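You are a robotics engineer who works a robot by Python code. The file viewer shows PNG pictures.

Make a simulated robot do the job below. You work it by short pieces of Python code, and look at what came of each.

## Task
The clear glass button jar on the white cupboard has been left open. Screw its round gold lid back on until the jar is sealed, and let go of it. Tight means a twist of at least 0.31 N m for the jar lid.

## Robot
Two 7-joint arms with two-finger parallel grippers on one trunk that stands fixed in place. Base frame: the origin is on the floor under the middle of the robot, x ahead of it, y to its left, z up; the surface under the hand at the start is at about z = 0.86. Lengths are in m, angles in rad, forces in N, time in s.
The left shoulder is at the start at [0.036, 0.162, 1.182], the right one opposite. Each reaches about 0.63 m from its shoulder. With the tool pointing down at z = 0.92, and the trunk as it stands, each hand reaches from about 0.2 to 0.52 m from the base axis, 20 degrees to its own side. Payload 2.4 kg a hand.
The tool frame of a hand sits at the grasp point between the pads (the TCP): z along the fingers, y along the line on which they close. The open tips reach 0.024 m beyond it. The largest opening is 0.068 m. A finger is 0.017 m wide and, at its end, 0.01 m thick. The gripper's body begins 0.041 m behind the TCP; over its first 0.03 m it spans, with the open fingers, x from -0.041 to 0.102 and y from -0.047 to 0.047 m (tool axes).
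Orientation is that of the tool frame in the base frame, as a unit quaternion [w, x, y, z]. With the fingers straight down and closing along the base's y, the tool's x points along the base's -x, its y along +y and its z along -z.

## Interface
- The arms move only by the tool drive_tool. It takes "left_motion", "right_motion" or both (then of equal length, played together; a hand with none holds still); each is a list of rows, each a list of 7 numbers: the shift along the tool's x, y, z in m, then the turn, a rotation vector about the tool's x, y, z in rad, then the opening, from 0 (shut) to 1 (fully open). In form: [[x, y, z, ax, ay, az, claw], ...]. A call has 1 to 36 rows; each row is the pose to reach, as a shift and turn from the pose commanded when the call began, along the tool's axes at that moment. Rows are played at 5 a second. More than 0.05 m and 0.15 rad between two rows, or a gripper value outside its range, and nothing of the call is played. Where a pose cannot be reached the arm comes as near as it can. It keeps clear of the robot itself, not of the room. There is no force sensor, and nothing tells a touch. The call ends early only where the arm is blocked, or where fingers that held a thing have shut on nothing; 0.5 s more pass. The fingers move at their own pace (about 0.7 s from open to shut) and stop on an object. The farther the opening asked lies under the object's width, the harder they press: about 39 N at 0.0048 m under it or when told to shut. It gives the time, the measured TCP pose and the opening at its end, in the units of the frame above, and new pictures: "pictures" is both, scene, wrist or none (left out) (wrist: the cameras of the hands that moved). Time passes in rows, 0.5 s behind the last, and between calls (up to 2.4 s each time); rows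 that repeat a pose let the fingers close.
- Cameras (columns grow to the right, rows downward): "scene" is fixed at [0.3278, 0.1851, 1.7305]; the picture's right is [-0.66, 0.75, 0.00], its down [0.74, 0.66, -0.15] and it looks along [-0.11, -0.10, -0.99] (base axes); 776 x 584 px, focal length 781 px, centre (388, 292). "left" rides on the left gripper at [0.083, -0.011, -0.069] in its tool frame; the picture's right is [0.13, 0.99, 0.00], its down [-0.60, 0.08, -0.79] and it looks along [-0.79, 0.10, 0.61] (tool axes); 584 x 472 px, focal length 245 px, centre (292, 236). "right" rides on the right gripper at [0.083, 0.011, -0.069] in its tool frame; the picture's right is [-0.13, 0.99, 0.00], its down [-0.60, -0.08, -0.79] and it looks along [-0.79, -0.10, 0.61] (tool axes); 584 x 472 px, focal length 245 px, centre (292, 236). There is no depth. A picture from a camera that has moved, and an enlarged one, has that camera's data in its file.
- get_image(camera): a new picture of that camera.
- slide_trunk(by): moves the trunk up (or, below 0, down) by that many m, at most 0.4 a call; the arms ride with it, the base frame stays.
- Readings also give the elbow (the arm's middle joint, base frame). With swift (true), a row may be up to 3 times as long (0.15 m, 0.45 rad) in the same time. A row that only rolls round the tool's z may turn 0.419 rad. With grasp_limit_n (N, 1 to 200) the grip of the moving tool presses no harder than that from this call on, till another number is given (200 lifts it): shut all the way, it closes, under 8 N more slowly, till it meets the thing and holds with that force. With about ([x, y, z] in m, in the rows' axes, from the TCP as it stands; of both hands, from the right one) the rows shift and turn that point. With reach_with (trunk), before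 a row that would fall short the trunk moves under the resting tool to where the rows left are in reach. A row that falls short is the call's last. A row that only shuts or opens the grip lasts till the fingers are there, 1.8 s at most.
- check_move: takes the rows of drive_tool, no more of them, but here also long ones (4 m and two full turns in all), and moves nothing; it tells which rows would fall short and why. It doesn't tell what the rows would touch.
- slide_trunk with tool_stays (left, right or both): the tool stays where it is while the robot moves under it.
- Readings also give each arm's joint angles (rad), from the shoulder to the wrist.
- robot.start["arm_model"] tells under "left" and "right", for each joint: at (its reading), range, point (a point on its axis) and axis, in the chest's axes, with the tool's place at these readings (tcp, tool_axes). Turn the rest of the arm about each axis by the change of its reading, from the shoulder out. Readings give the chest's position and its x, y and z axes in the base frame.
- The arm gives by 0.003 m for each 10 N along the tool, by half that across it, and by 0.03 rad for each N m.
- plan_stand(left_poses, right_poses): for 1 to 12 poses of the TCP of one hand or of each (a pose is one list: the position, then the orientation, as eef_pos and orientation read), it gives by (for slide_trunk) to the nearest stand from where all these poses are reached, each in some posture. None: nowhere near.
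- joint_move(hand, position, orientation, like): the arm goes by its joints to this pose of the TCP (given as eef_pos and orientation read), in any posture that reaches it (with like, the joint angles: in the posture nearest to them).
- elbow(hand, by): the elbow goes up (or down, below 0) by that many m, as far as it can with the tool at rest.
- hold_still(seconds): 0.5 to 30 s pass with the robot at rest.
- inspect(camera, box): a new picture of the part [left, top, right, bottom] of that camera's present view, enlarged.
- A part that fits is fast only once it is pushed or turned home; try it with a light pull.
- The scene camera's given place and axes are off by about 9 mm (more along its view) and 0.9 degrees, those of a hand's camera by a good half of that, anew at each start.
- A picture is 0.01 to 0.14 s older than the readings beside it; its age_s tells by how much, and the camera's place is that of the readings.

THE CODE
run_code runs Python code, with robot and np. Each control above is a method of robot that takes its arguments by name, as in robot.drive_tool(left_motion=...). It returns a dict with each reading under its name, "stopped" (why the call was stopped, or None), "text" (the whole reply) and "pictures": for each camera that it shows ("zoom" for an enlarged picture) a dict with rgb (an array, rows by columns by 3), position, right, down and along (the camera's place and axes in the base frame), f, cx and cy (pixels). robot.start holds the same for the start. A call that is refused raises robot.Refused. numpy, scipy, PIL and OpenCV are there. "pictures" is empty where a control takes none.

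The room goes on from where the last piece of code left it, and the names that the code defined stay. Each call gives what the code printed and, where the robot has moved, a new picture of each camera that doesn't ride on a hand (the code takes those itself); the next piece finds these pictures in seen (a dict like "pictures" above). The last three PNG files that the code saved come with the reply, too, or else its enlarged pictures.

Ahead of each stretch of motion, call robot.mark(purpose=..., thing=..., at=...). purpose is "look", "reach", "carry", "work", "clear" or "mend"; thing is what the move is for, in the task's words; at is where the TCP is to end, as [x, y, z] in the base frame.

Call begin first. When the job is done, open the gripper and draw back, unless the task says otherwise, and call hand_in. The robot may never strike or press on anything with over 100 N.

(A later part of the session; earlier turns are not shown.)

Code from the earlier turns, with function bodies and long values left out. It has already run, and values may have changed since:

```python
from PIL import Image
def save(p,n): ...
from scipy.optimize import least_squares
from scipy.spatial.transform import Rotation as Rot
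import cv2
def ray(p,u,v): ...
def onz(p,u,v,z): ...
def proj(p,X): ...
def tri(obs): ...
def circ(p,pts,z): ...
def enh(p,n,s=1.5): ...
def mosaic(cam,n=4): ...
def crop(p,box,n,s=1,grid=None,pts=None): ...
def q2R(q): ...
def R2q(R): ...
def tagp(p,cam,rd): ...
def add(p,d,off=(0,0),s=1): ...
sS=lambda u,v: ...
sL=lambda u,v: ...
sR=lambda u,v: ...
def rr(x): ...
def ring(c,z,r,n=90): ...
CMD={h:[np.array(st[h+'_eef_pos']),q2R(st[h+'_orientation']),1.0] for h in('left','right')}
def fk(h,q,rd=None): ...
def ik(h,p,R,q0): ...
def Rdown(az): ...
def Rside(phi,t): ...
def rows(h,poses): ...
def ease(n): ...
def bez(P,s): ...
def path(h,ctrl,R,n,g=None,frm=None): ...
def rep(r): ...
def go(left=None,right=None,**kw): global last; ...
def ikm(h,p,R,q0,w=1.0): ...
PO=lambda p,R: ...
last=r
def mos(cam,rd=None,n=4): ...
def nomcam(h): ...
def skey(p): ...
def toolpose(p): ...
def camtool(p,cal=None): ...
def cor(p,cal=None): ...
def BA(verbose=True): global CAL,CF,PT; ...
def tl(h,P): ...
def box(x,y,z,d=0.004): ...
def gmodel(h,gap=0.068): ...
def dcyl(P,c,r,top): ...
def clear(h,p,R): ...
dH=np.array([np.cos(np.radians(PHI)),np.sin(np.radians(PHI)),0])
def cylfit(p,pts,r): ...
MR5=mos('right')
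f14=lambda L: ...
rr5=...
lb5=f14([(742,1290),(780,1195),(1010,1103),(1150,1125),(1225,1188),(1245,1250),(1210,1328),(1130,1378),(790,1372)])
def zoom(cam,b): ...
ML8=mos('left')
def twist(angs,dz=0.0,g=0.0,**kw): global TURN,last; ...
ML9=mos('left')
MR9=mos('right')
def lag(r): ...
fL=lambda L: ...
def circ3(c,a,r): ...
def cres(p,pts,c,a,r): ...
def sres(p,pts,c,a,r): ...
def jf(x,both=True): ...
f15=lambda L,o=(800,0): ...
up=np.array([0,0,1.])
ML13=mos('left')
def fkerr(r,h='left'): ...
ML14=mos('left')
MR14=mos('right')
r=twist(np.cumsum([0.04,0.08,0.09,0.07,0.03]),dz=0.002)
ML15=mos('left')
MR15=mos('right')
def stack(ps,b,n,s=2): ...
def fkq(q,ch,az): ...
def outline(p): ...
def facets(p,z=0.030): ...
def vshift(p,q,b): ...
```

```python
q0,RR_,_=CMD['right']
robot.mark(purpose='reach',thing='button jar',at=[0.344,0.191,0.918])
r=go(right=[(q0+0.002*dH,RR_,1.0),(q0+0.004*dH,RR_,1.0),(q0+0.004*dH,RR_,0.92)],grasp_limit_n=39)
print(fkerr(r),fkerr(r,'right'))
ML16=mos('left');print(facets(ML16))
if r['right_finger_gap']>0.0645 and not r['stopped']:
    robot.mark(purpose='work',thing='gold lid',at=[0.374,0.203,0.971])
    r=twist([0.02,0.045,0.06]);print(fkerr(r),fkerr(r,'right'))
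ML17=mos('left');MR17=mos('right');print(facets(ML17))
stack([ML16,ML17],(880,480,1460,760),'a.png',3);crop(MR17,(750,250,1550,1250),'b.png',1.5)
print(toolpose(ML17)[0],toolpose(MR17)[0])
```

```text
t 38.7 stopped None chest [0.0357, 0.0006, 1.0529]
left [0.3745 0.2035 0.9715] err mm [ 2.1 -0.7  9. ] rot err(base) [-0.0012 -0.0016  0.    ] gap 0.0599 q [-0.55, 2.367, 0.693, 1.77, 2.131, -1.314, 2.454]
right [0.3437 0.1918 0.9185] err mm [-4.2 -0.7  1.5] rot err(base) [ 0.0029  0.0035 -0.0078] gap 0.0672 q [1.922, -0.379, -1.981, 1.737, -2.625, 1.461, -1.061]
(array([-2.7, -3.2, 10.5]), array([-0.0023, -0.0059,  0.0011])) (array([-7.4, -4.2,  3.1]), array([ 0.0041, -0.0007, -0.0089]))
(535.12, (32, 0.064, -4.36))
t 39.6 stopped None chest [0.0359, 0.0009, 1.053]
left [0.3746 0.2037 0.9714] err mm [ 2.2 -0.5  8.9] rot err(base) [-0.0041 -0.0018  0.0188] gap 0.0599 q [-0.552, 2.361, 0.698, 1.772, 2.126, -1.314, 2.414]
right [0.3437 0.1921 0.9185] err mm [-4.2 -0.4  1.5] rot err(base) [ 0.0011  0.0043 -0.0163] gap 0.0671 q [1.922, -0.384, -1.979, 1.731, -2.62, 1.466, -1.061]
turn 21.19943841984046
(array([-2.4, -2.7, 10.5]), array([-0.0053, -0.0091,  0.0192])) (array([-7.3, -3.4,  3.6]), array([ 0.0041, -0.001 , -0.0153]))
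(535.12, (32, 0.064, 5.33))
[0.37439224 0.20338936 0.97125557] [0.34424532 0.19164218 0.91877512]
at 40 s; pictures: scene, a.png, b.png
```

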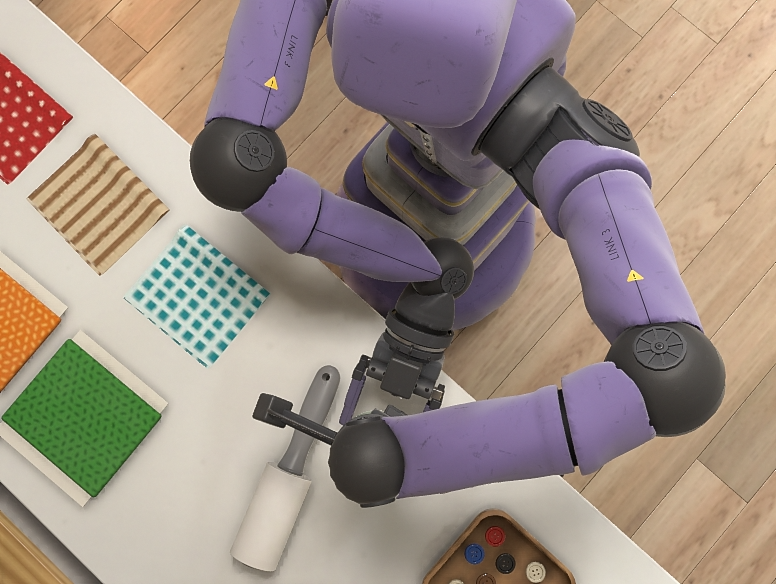

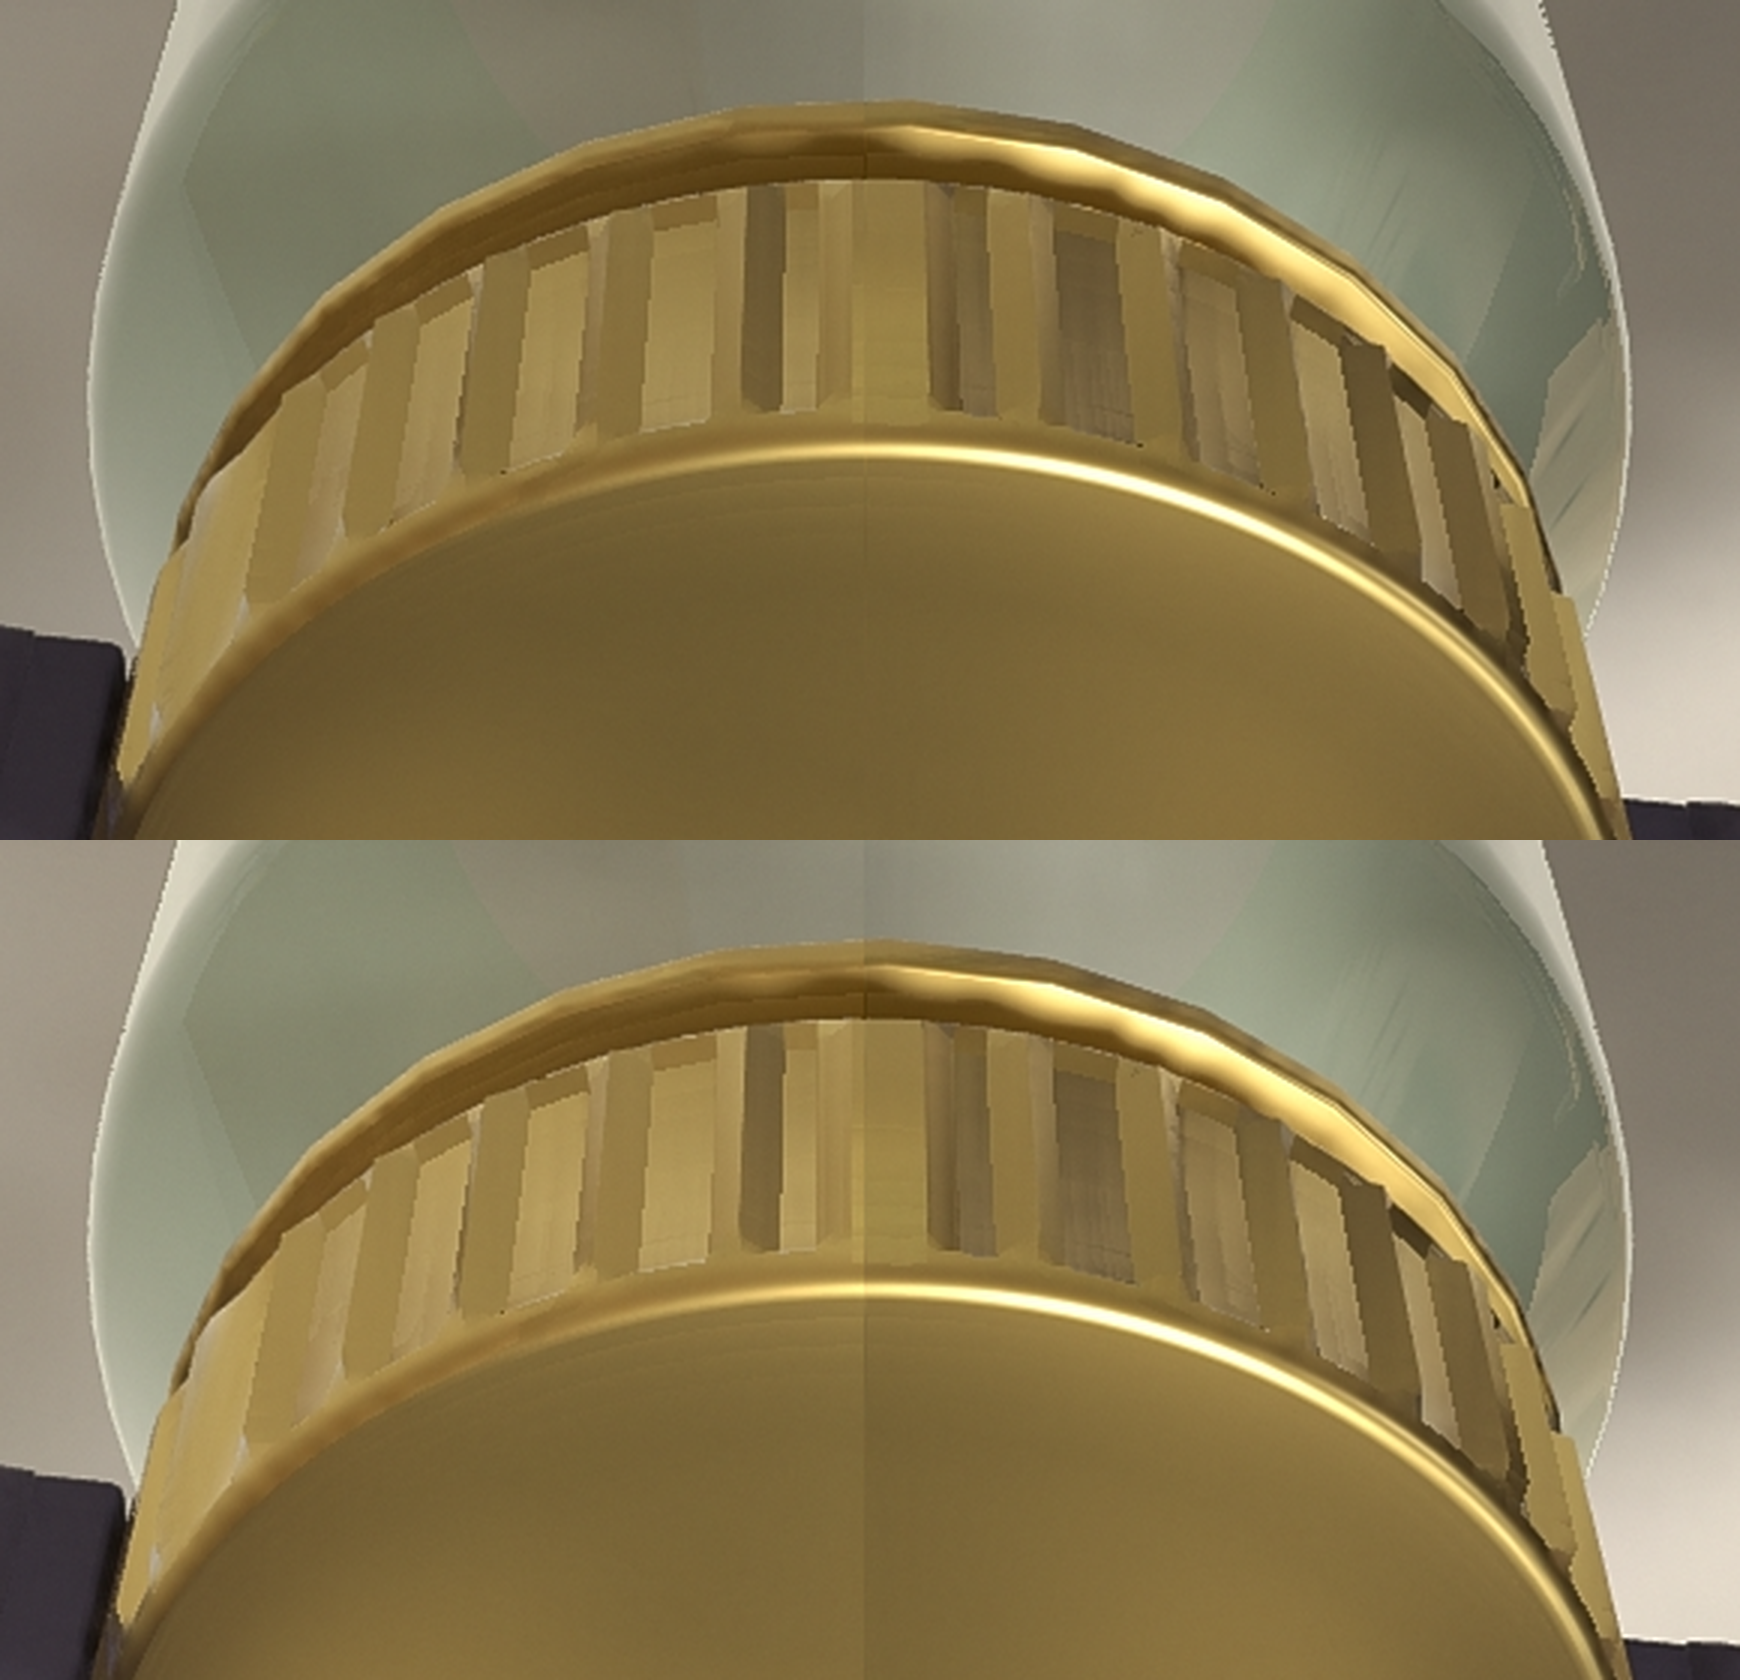

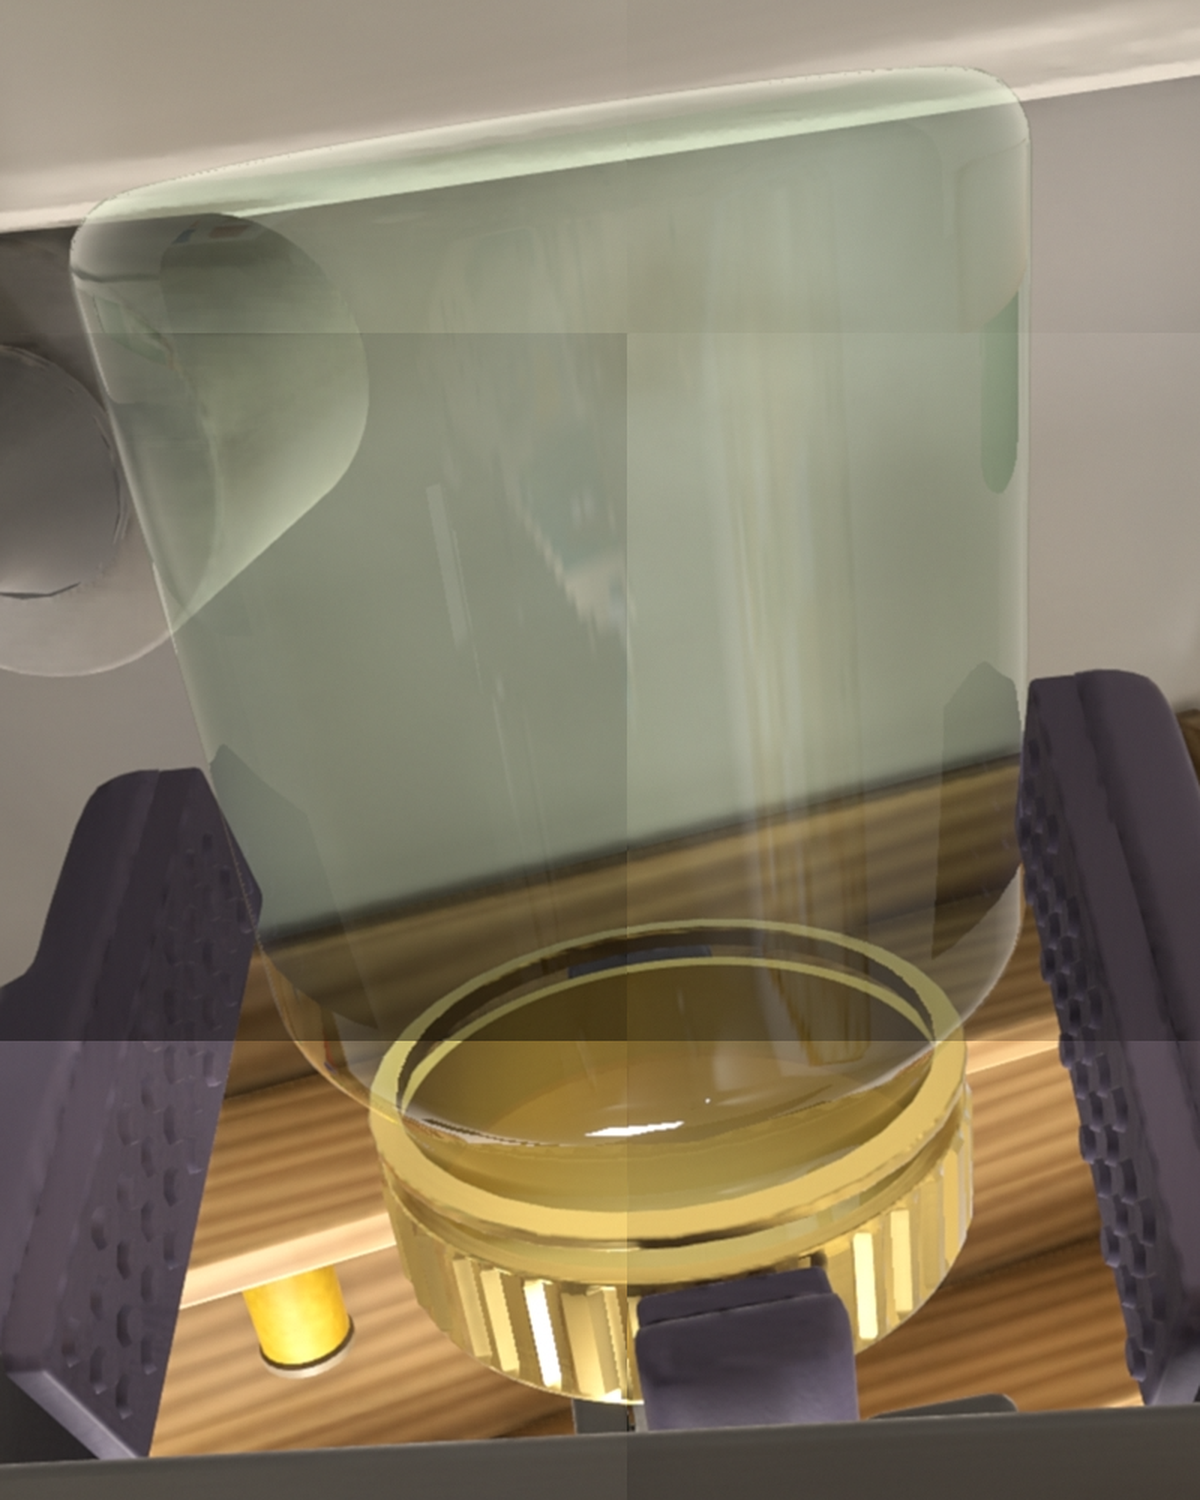

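```python
robot.mark(purpose='work',thing='gold lid',at=[0.374,0.203,0.971])
r=twist([0.02,0.045,0.06]);print(fkerr(r),fkerr(r,'right'))
ML18=mos('left');MR18=mos('right');print(facets(ML18))
stack([ML17,ML18],(880,480,1460,760),'a.png',3);crop(MR18,(750,250,1550,1250),'b.png',1.2)
```

```text
t 40.3 stopped None chest [0.036, 0.0009, 1.0529]
left [0.3747 0.2036 0.9713] err mm [ 2.3 -0.6  8.8] rot err(base) [-0.0028 -0.0002  0.0219] gap 0.0599 q [-0.557, 2.361, 0.705, 1.772, 2.122, -1.319, 2.361]
right [0.3437 0.1921 0.9185] err mm [-4.2 -0.4  1.5] rot err(base) [ 0.0036  0.0059 -0.0171] gap 0.0671 q [1.922, -0.384, -1.977, 1.731, -2.618, 1.466, -1.061]
turn 24.637185190625402
(array([-2.4, -3.1, 10.3]), array([-0.0024, -0.0074,  0.0214])) (array([-7.4, -3.3,  3.6]), array([ 0.0051,  0.0013, -0.0159]))
(535.34, (32, 0.062, 2.48))
at 40 s; pictures: scene, a.png, b.png
```

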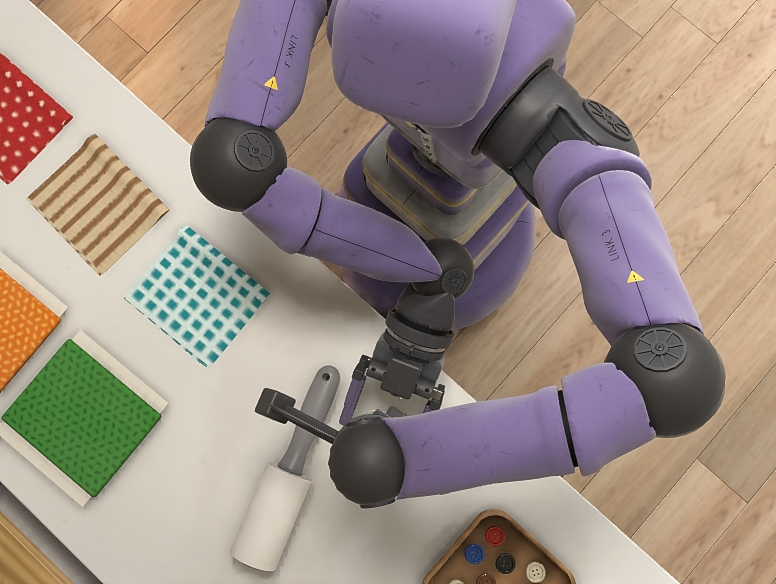

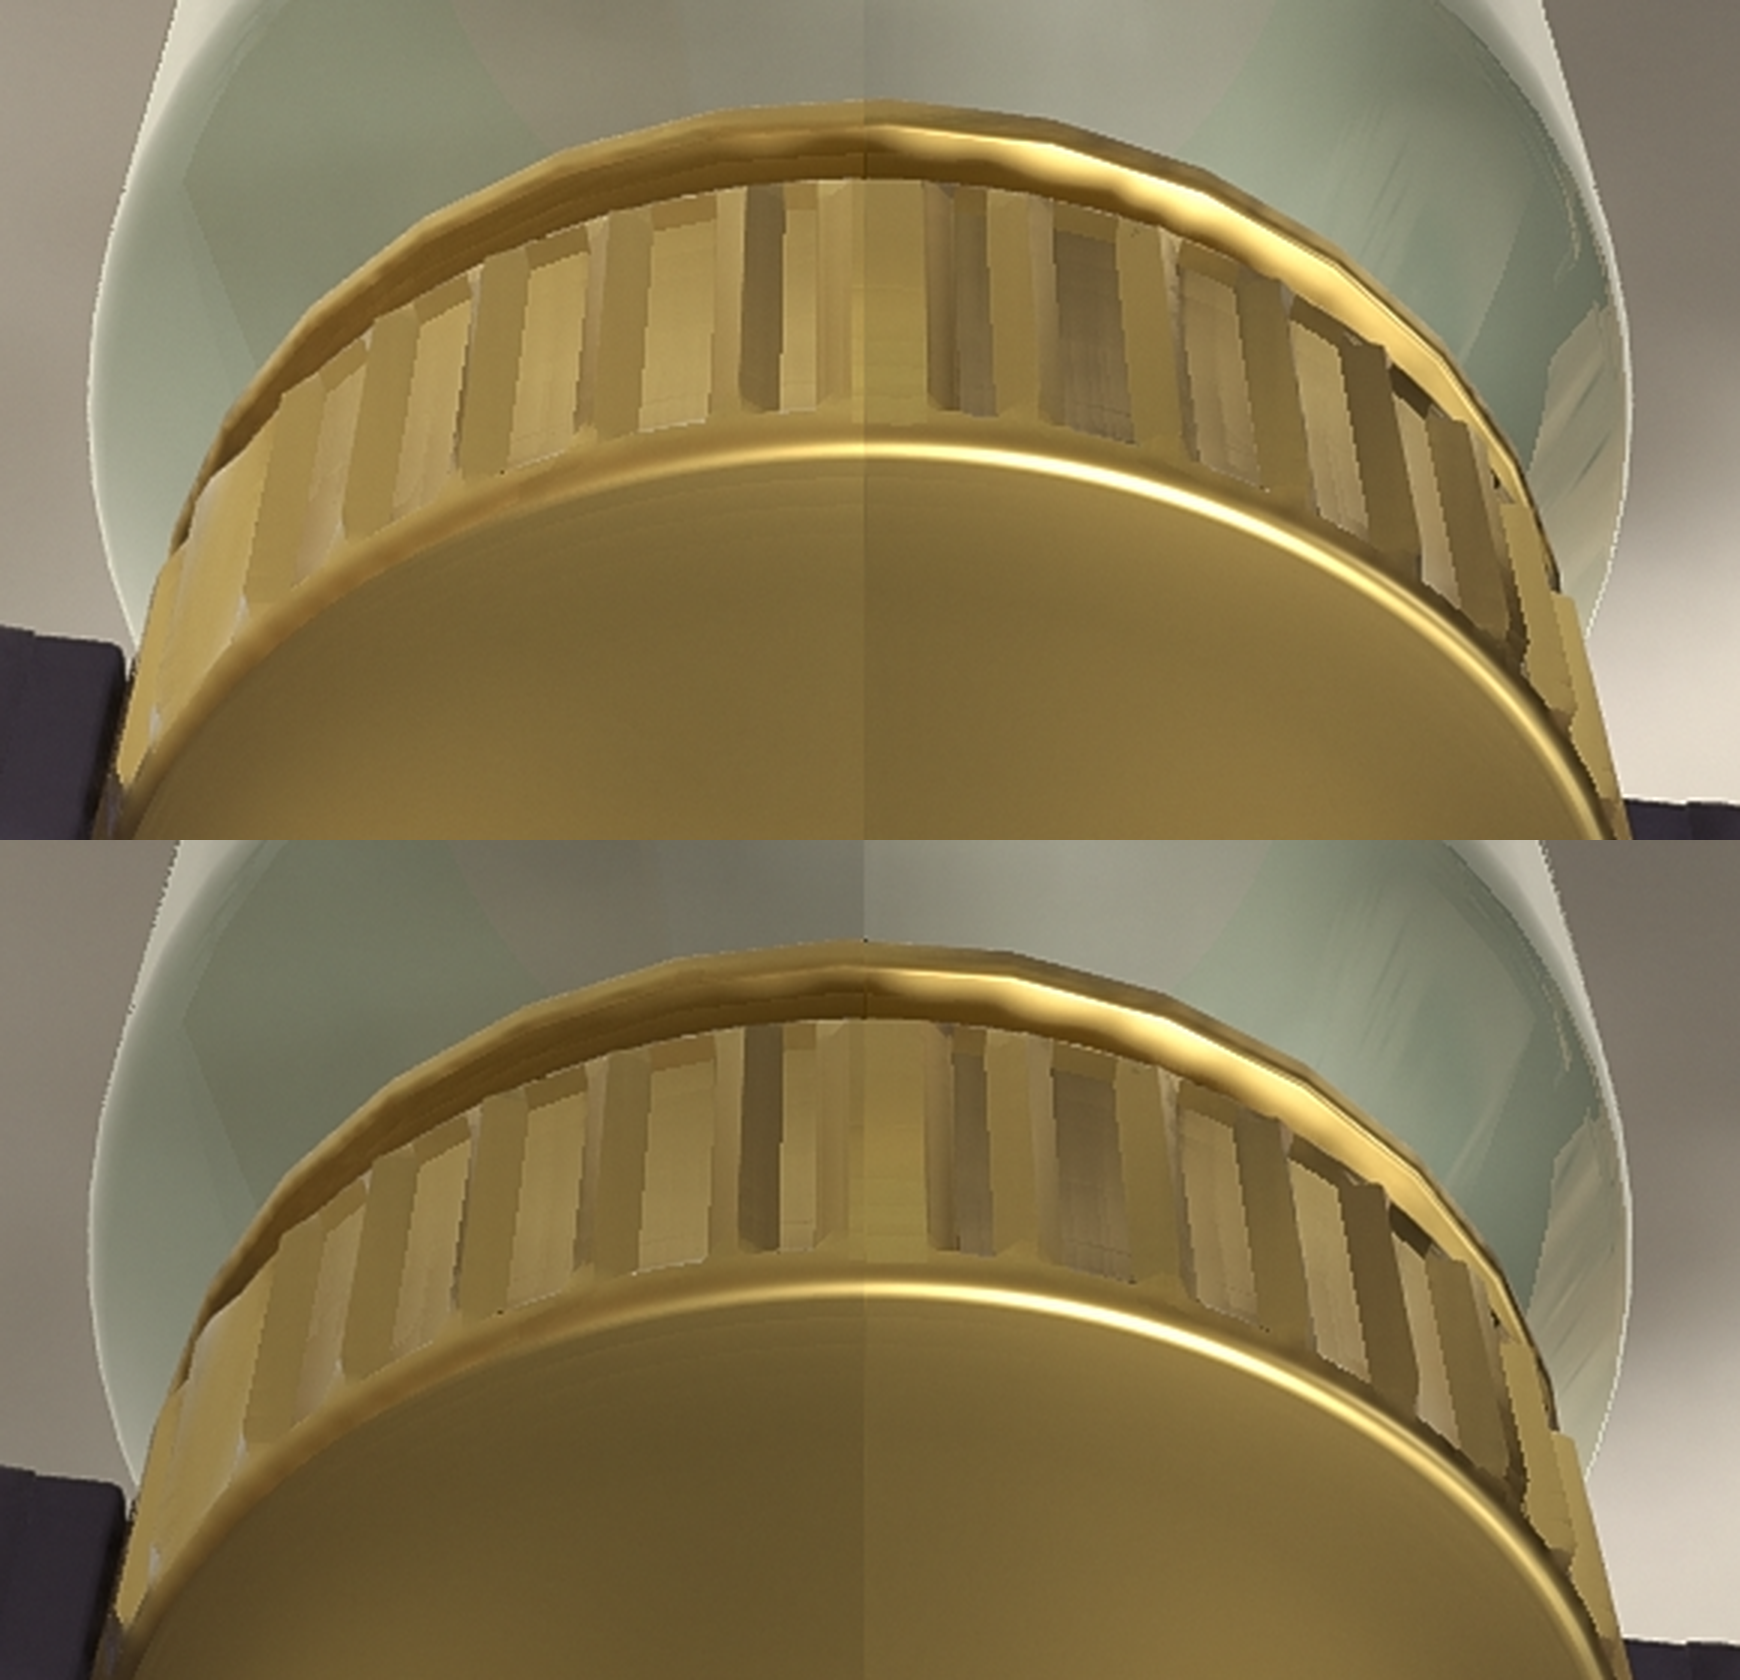

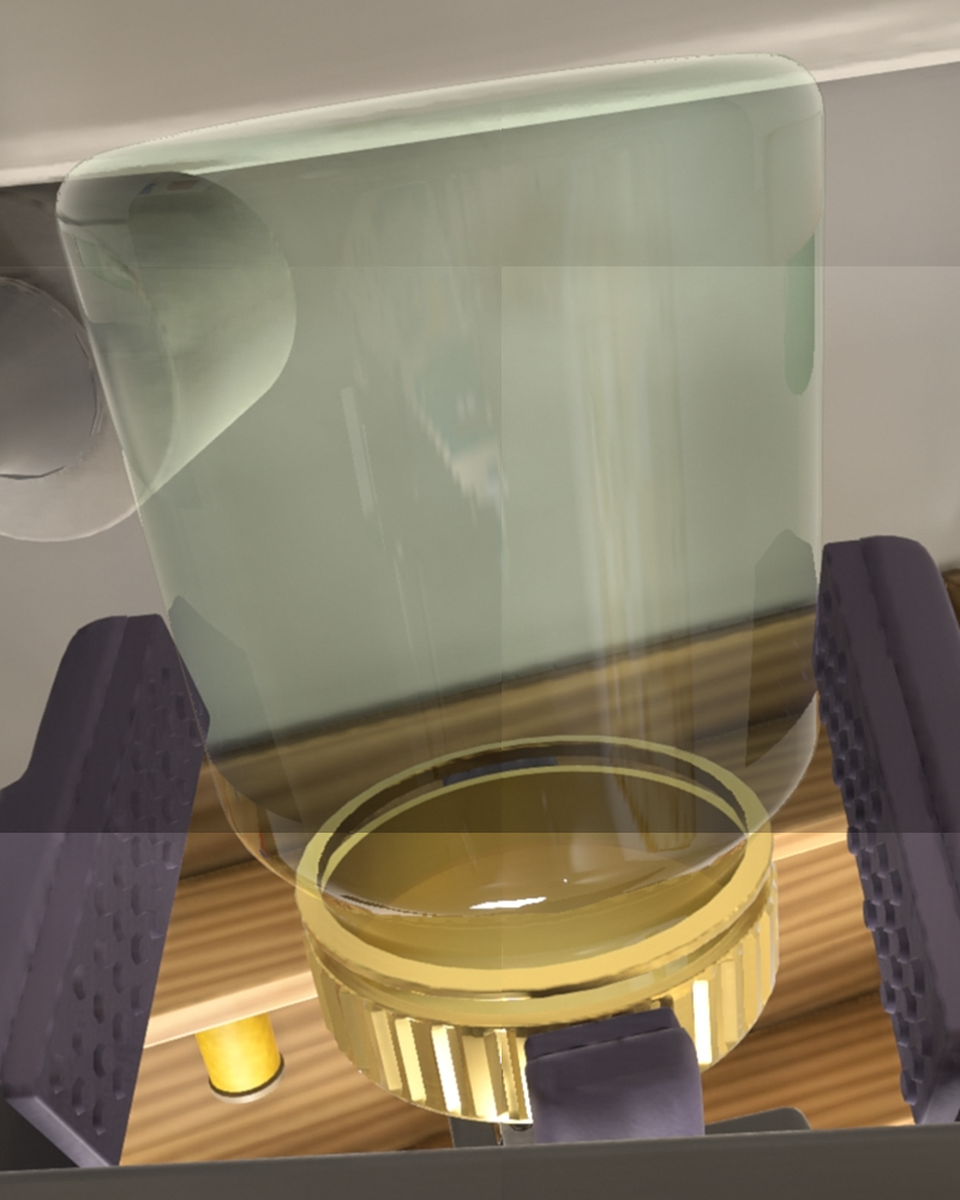

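```python
robot.mark(purpose='work',thing='gold lid',at=[0.374,0.203,0.971])
r=twist(np.cumsum([0.05,0.1,0.12,0.12,0.07,0.03]));print(fkerr(r),fkerr(r,'right'))
ML19=mos('left');MR19=mos('right');print(facets(ML19),'expected phase if jar held',(2.48-np.degrees(0.49)+5.625)%11.25-5.625)
stack([ML18,ML19],(880,480,1460,760),'a.png',3);crop(MR19,(750,250,1550,1250),'b.png',1.2)
```

```text
t 41.9 stopped None chest [0.0375, 0.0012, 1.0532]
left [0.3788 0.2051 0.9694] err mm [6.4 0.9 6.9] rot err(base) [-0.0054 -0.0206  0.0204] gap 0.0592 q [-0.593, 2.325, 0.764, 1.775, 2.07, -1.34, 1.89]
right [0.3431 0.1901 0.9177] err mm [-4.8 -2.4  0.7] rot err(base) [-0.0002  0.0052 -0.022 ] gap 0.0642 q [1.923, -0.386, -1.974, 1.744, -2.613, 1.485, -1.058]
turn 52.71211715203574
(array([ 1.7, -1.3,  9.6]), array([-0.0036, -0.0255,  0.0184])) (array([-9. , -4.7,  3.6]), array([ 0.0011,  0.0014, -0.0212]))
(535.7, (32, 0.057, 2.97)) expected phase if jar held -3.0949319614103388
at 42 s; pictures: scene, a.png, b.png
```

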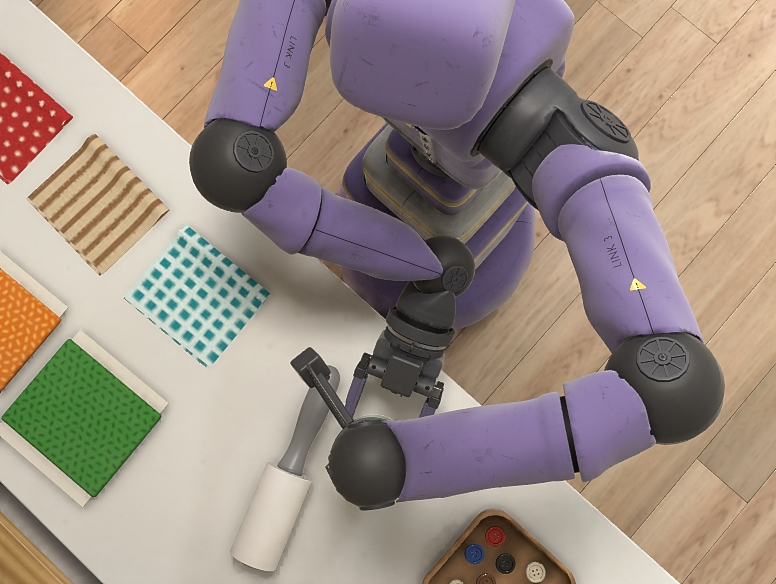

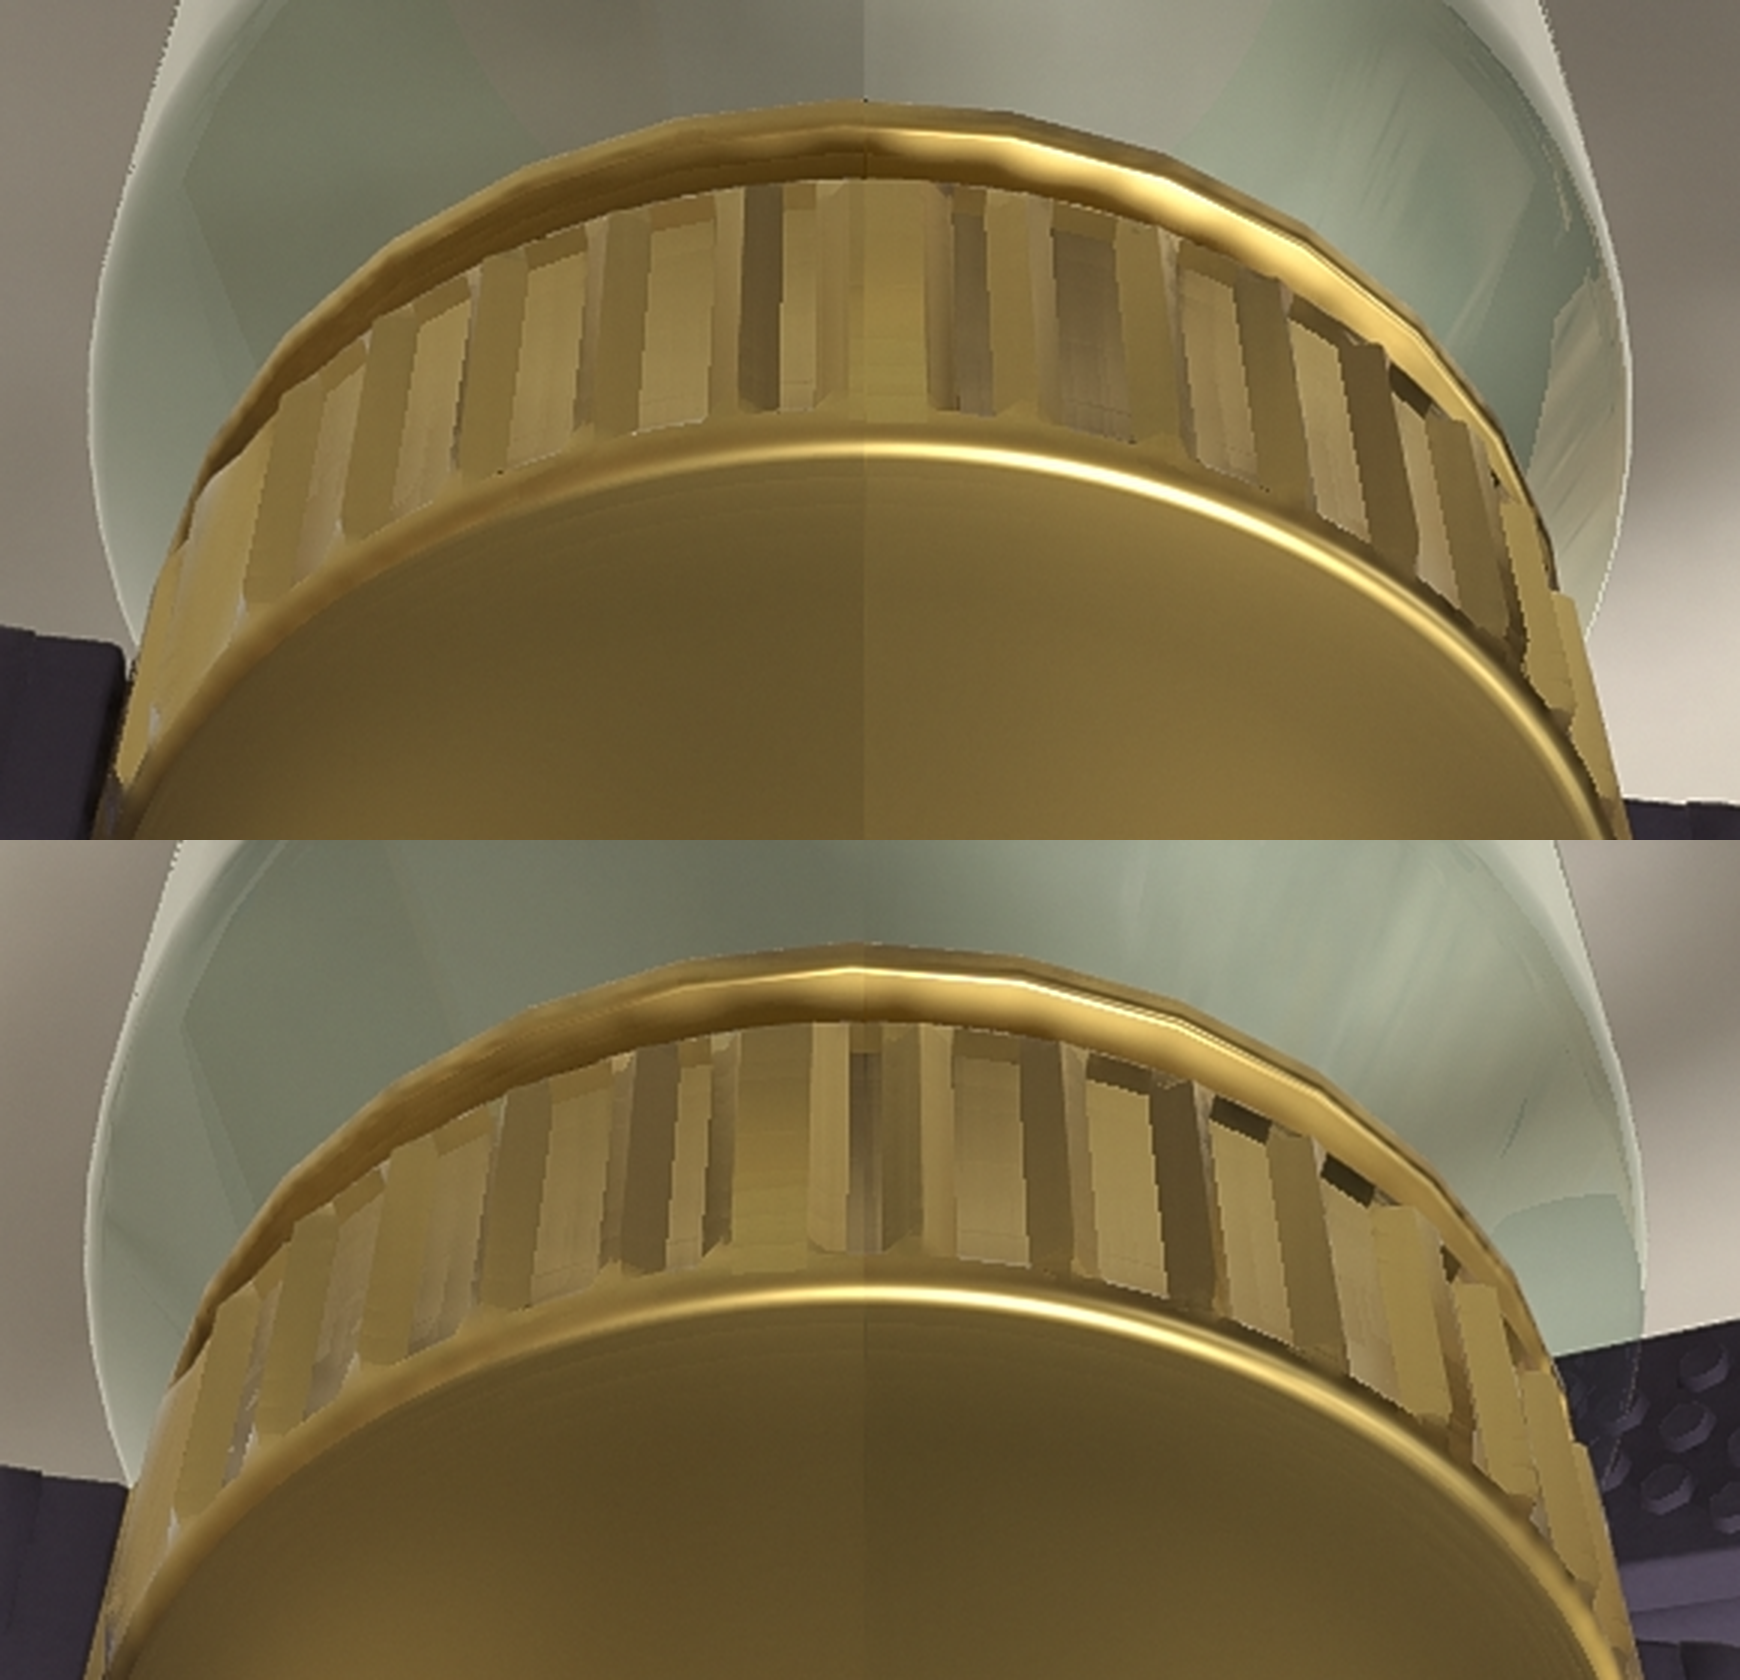

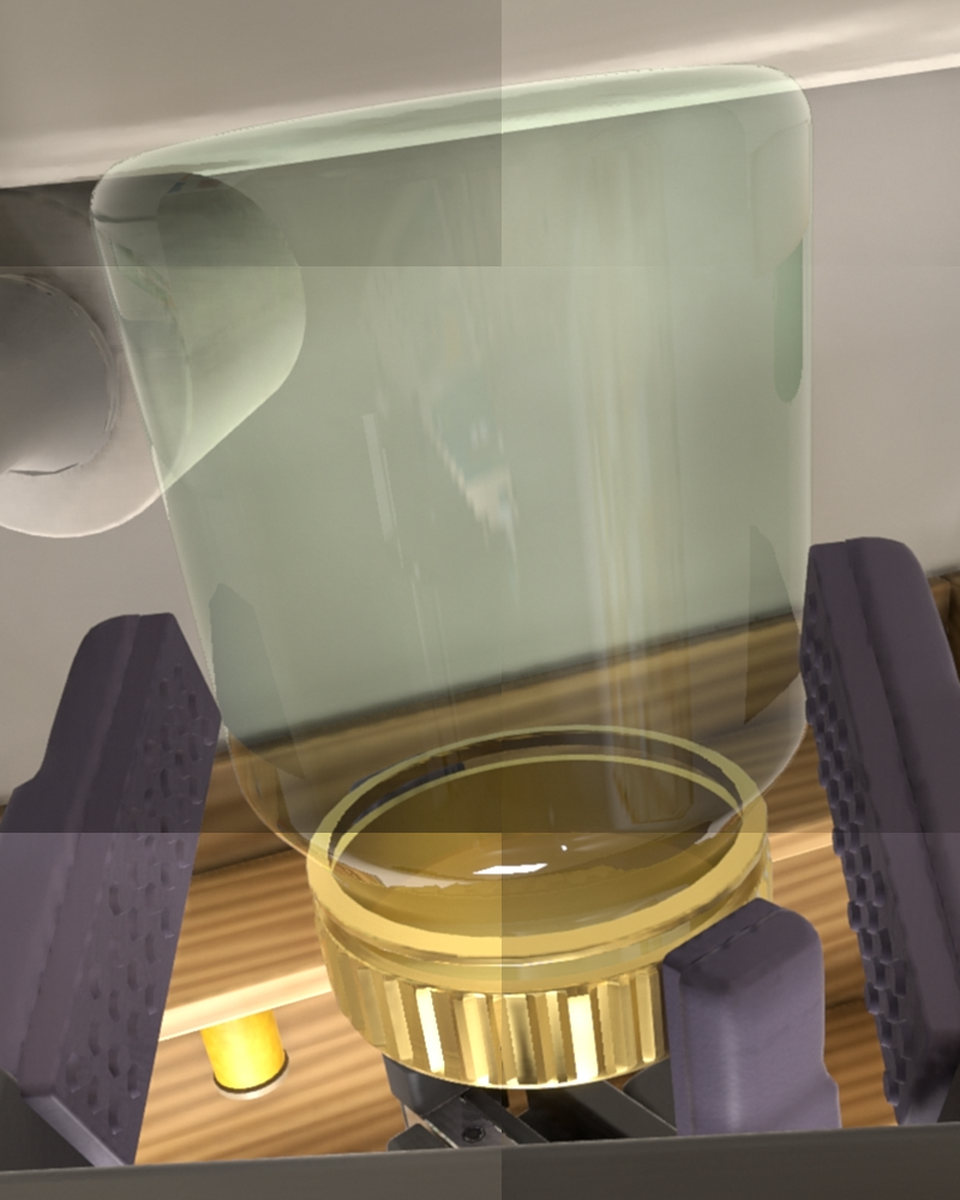

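```python
cr=cor(MR5)
def zfit(p,pts,c,r,z0):
    s=least_squares(lambda x:1000*np.array(cres(p,pts,np.r_[c,x[0]],up,r)),[z0],x_scale=0.001);return round(s.x[0],4),round(np.abs(s.fun).max(),2)
def cfit(p,pts,r,x0):
    s=least_squares(lambda x:1000*np.array(cres(p,pts,x,up,r)),x0,x_scale=0.001);return s.x
cring=cfit(cr,rr5,0.0305,[0.378,0.204,0.94]);clid=cfit(cr,lb5,0.0300,[0.374,0.202,0.968]);print(cring,clid)
print('neck top',zfit(cr,f14([(805,1245),(860,1272),(940,1286),(1020,1282),(1120,1254),(1180,1215)]),cring[:2],0.0275,0.955))
print('ceiling',zfit(cr,f14([(785,1305),(830,1257),(940,1219),(1030,1216),(1130,1232),(1190,1262),(1215,1290)]),clid[:2],0.0283,0.98))
M=np.vstack([ring(cring,cring[2]+0.016,0.0275,60),ring(clid,clid[2]+0.0115,0.0283,60),ring(clid,clid[2],0.0283,60)])
a=MR5['rgb'].copy();P=dict(MR5);P['rgb']=np.clip((a.astype(float)-[170,140,70])*2.5+128,0,255).astype(np.uint8)
crop(P,(980,830,1420,1230),'a.png',3.5,pts=proj(cr,M))
z19=zoom('right',[248,205,358,294]);Image.fromarray(z19['rgb']).resize((584*3,472*3),Image.LANCZOS).save('b.png')
```

```text
[0.37979184 0.20464872 0.94217388] [0.37531236 0.2025552  0.9687688 ]
neck top (np.float64(0.9572), np.float64(0.74))
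ceiling (np.float64(0.9854), np.float64(2.19))
at 42 s; pictures: a.png, b.png
```

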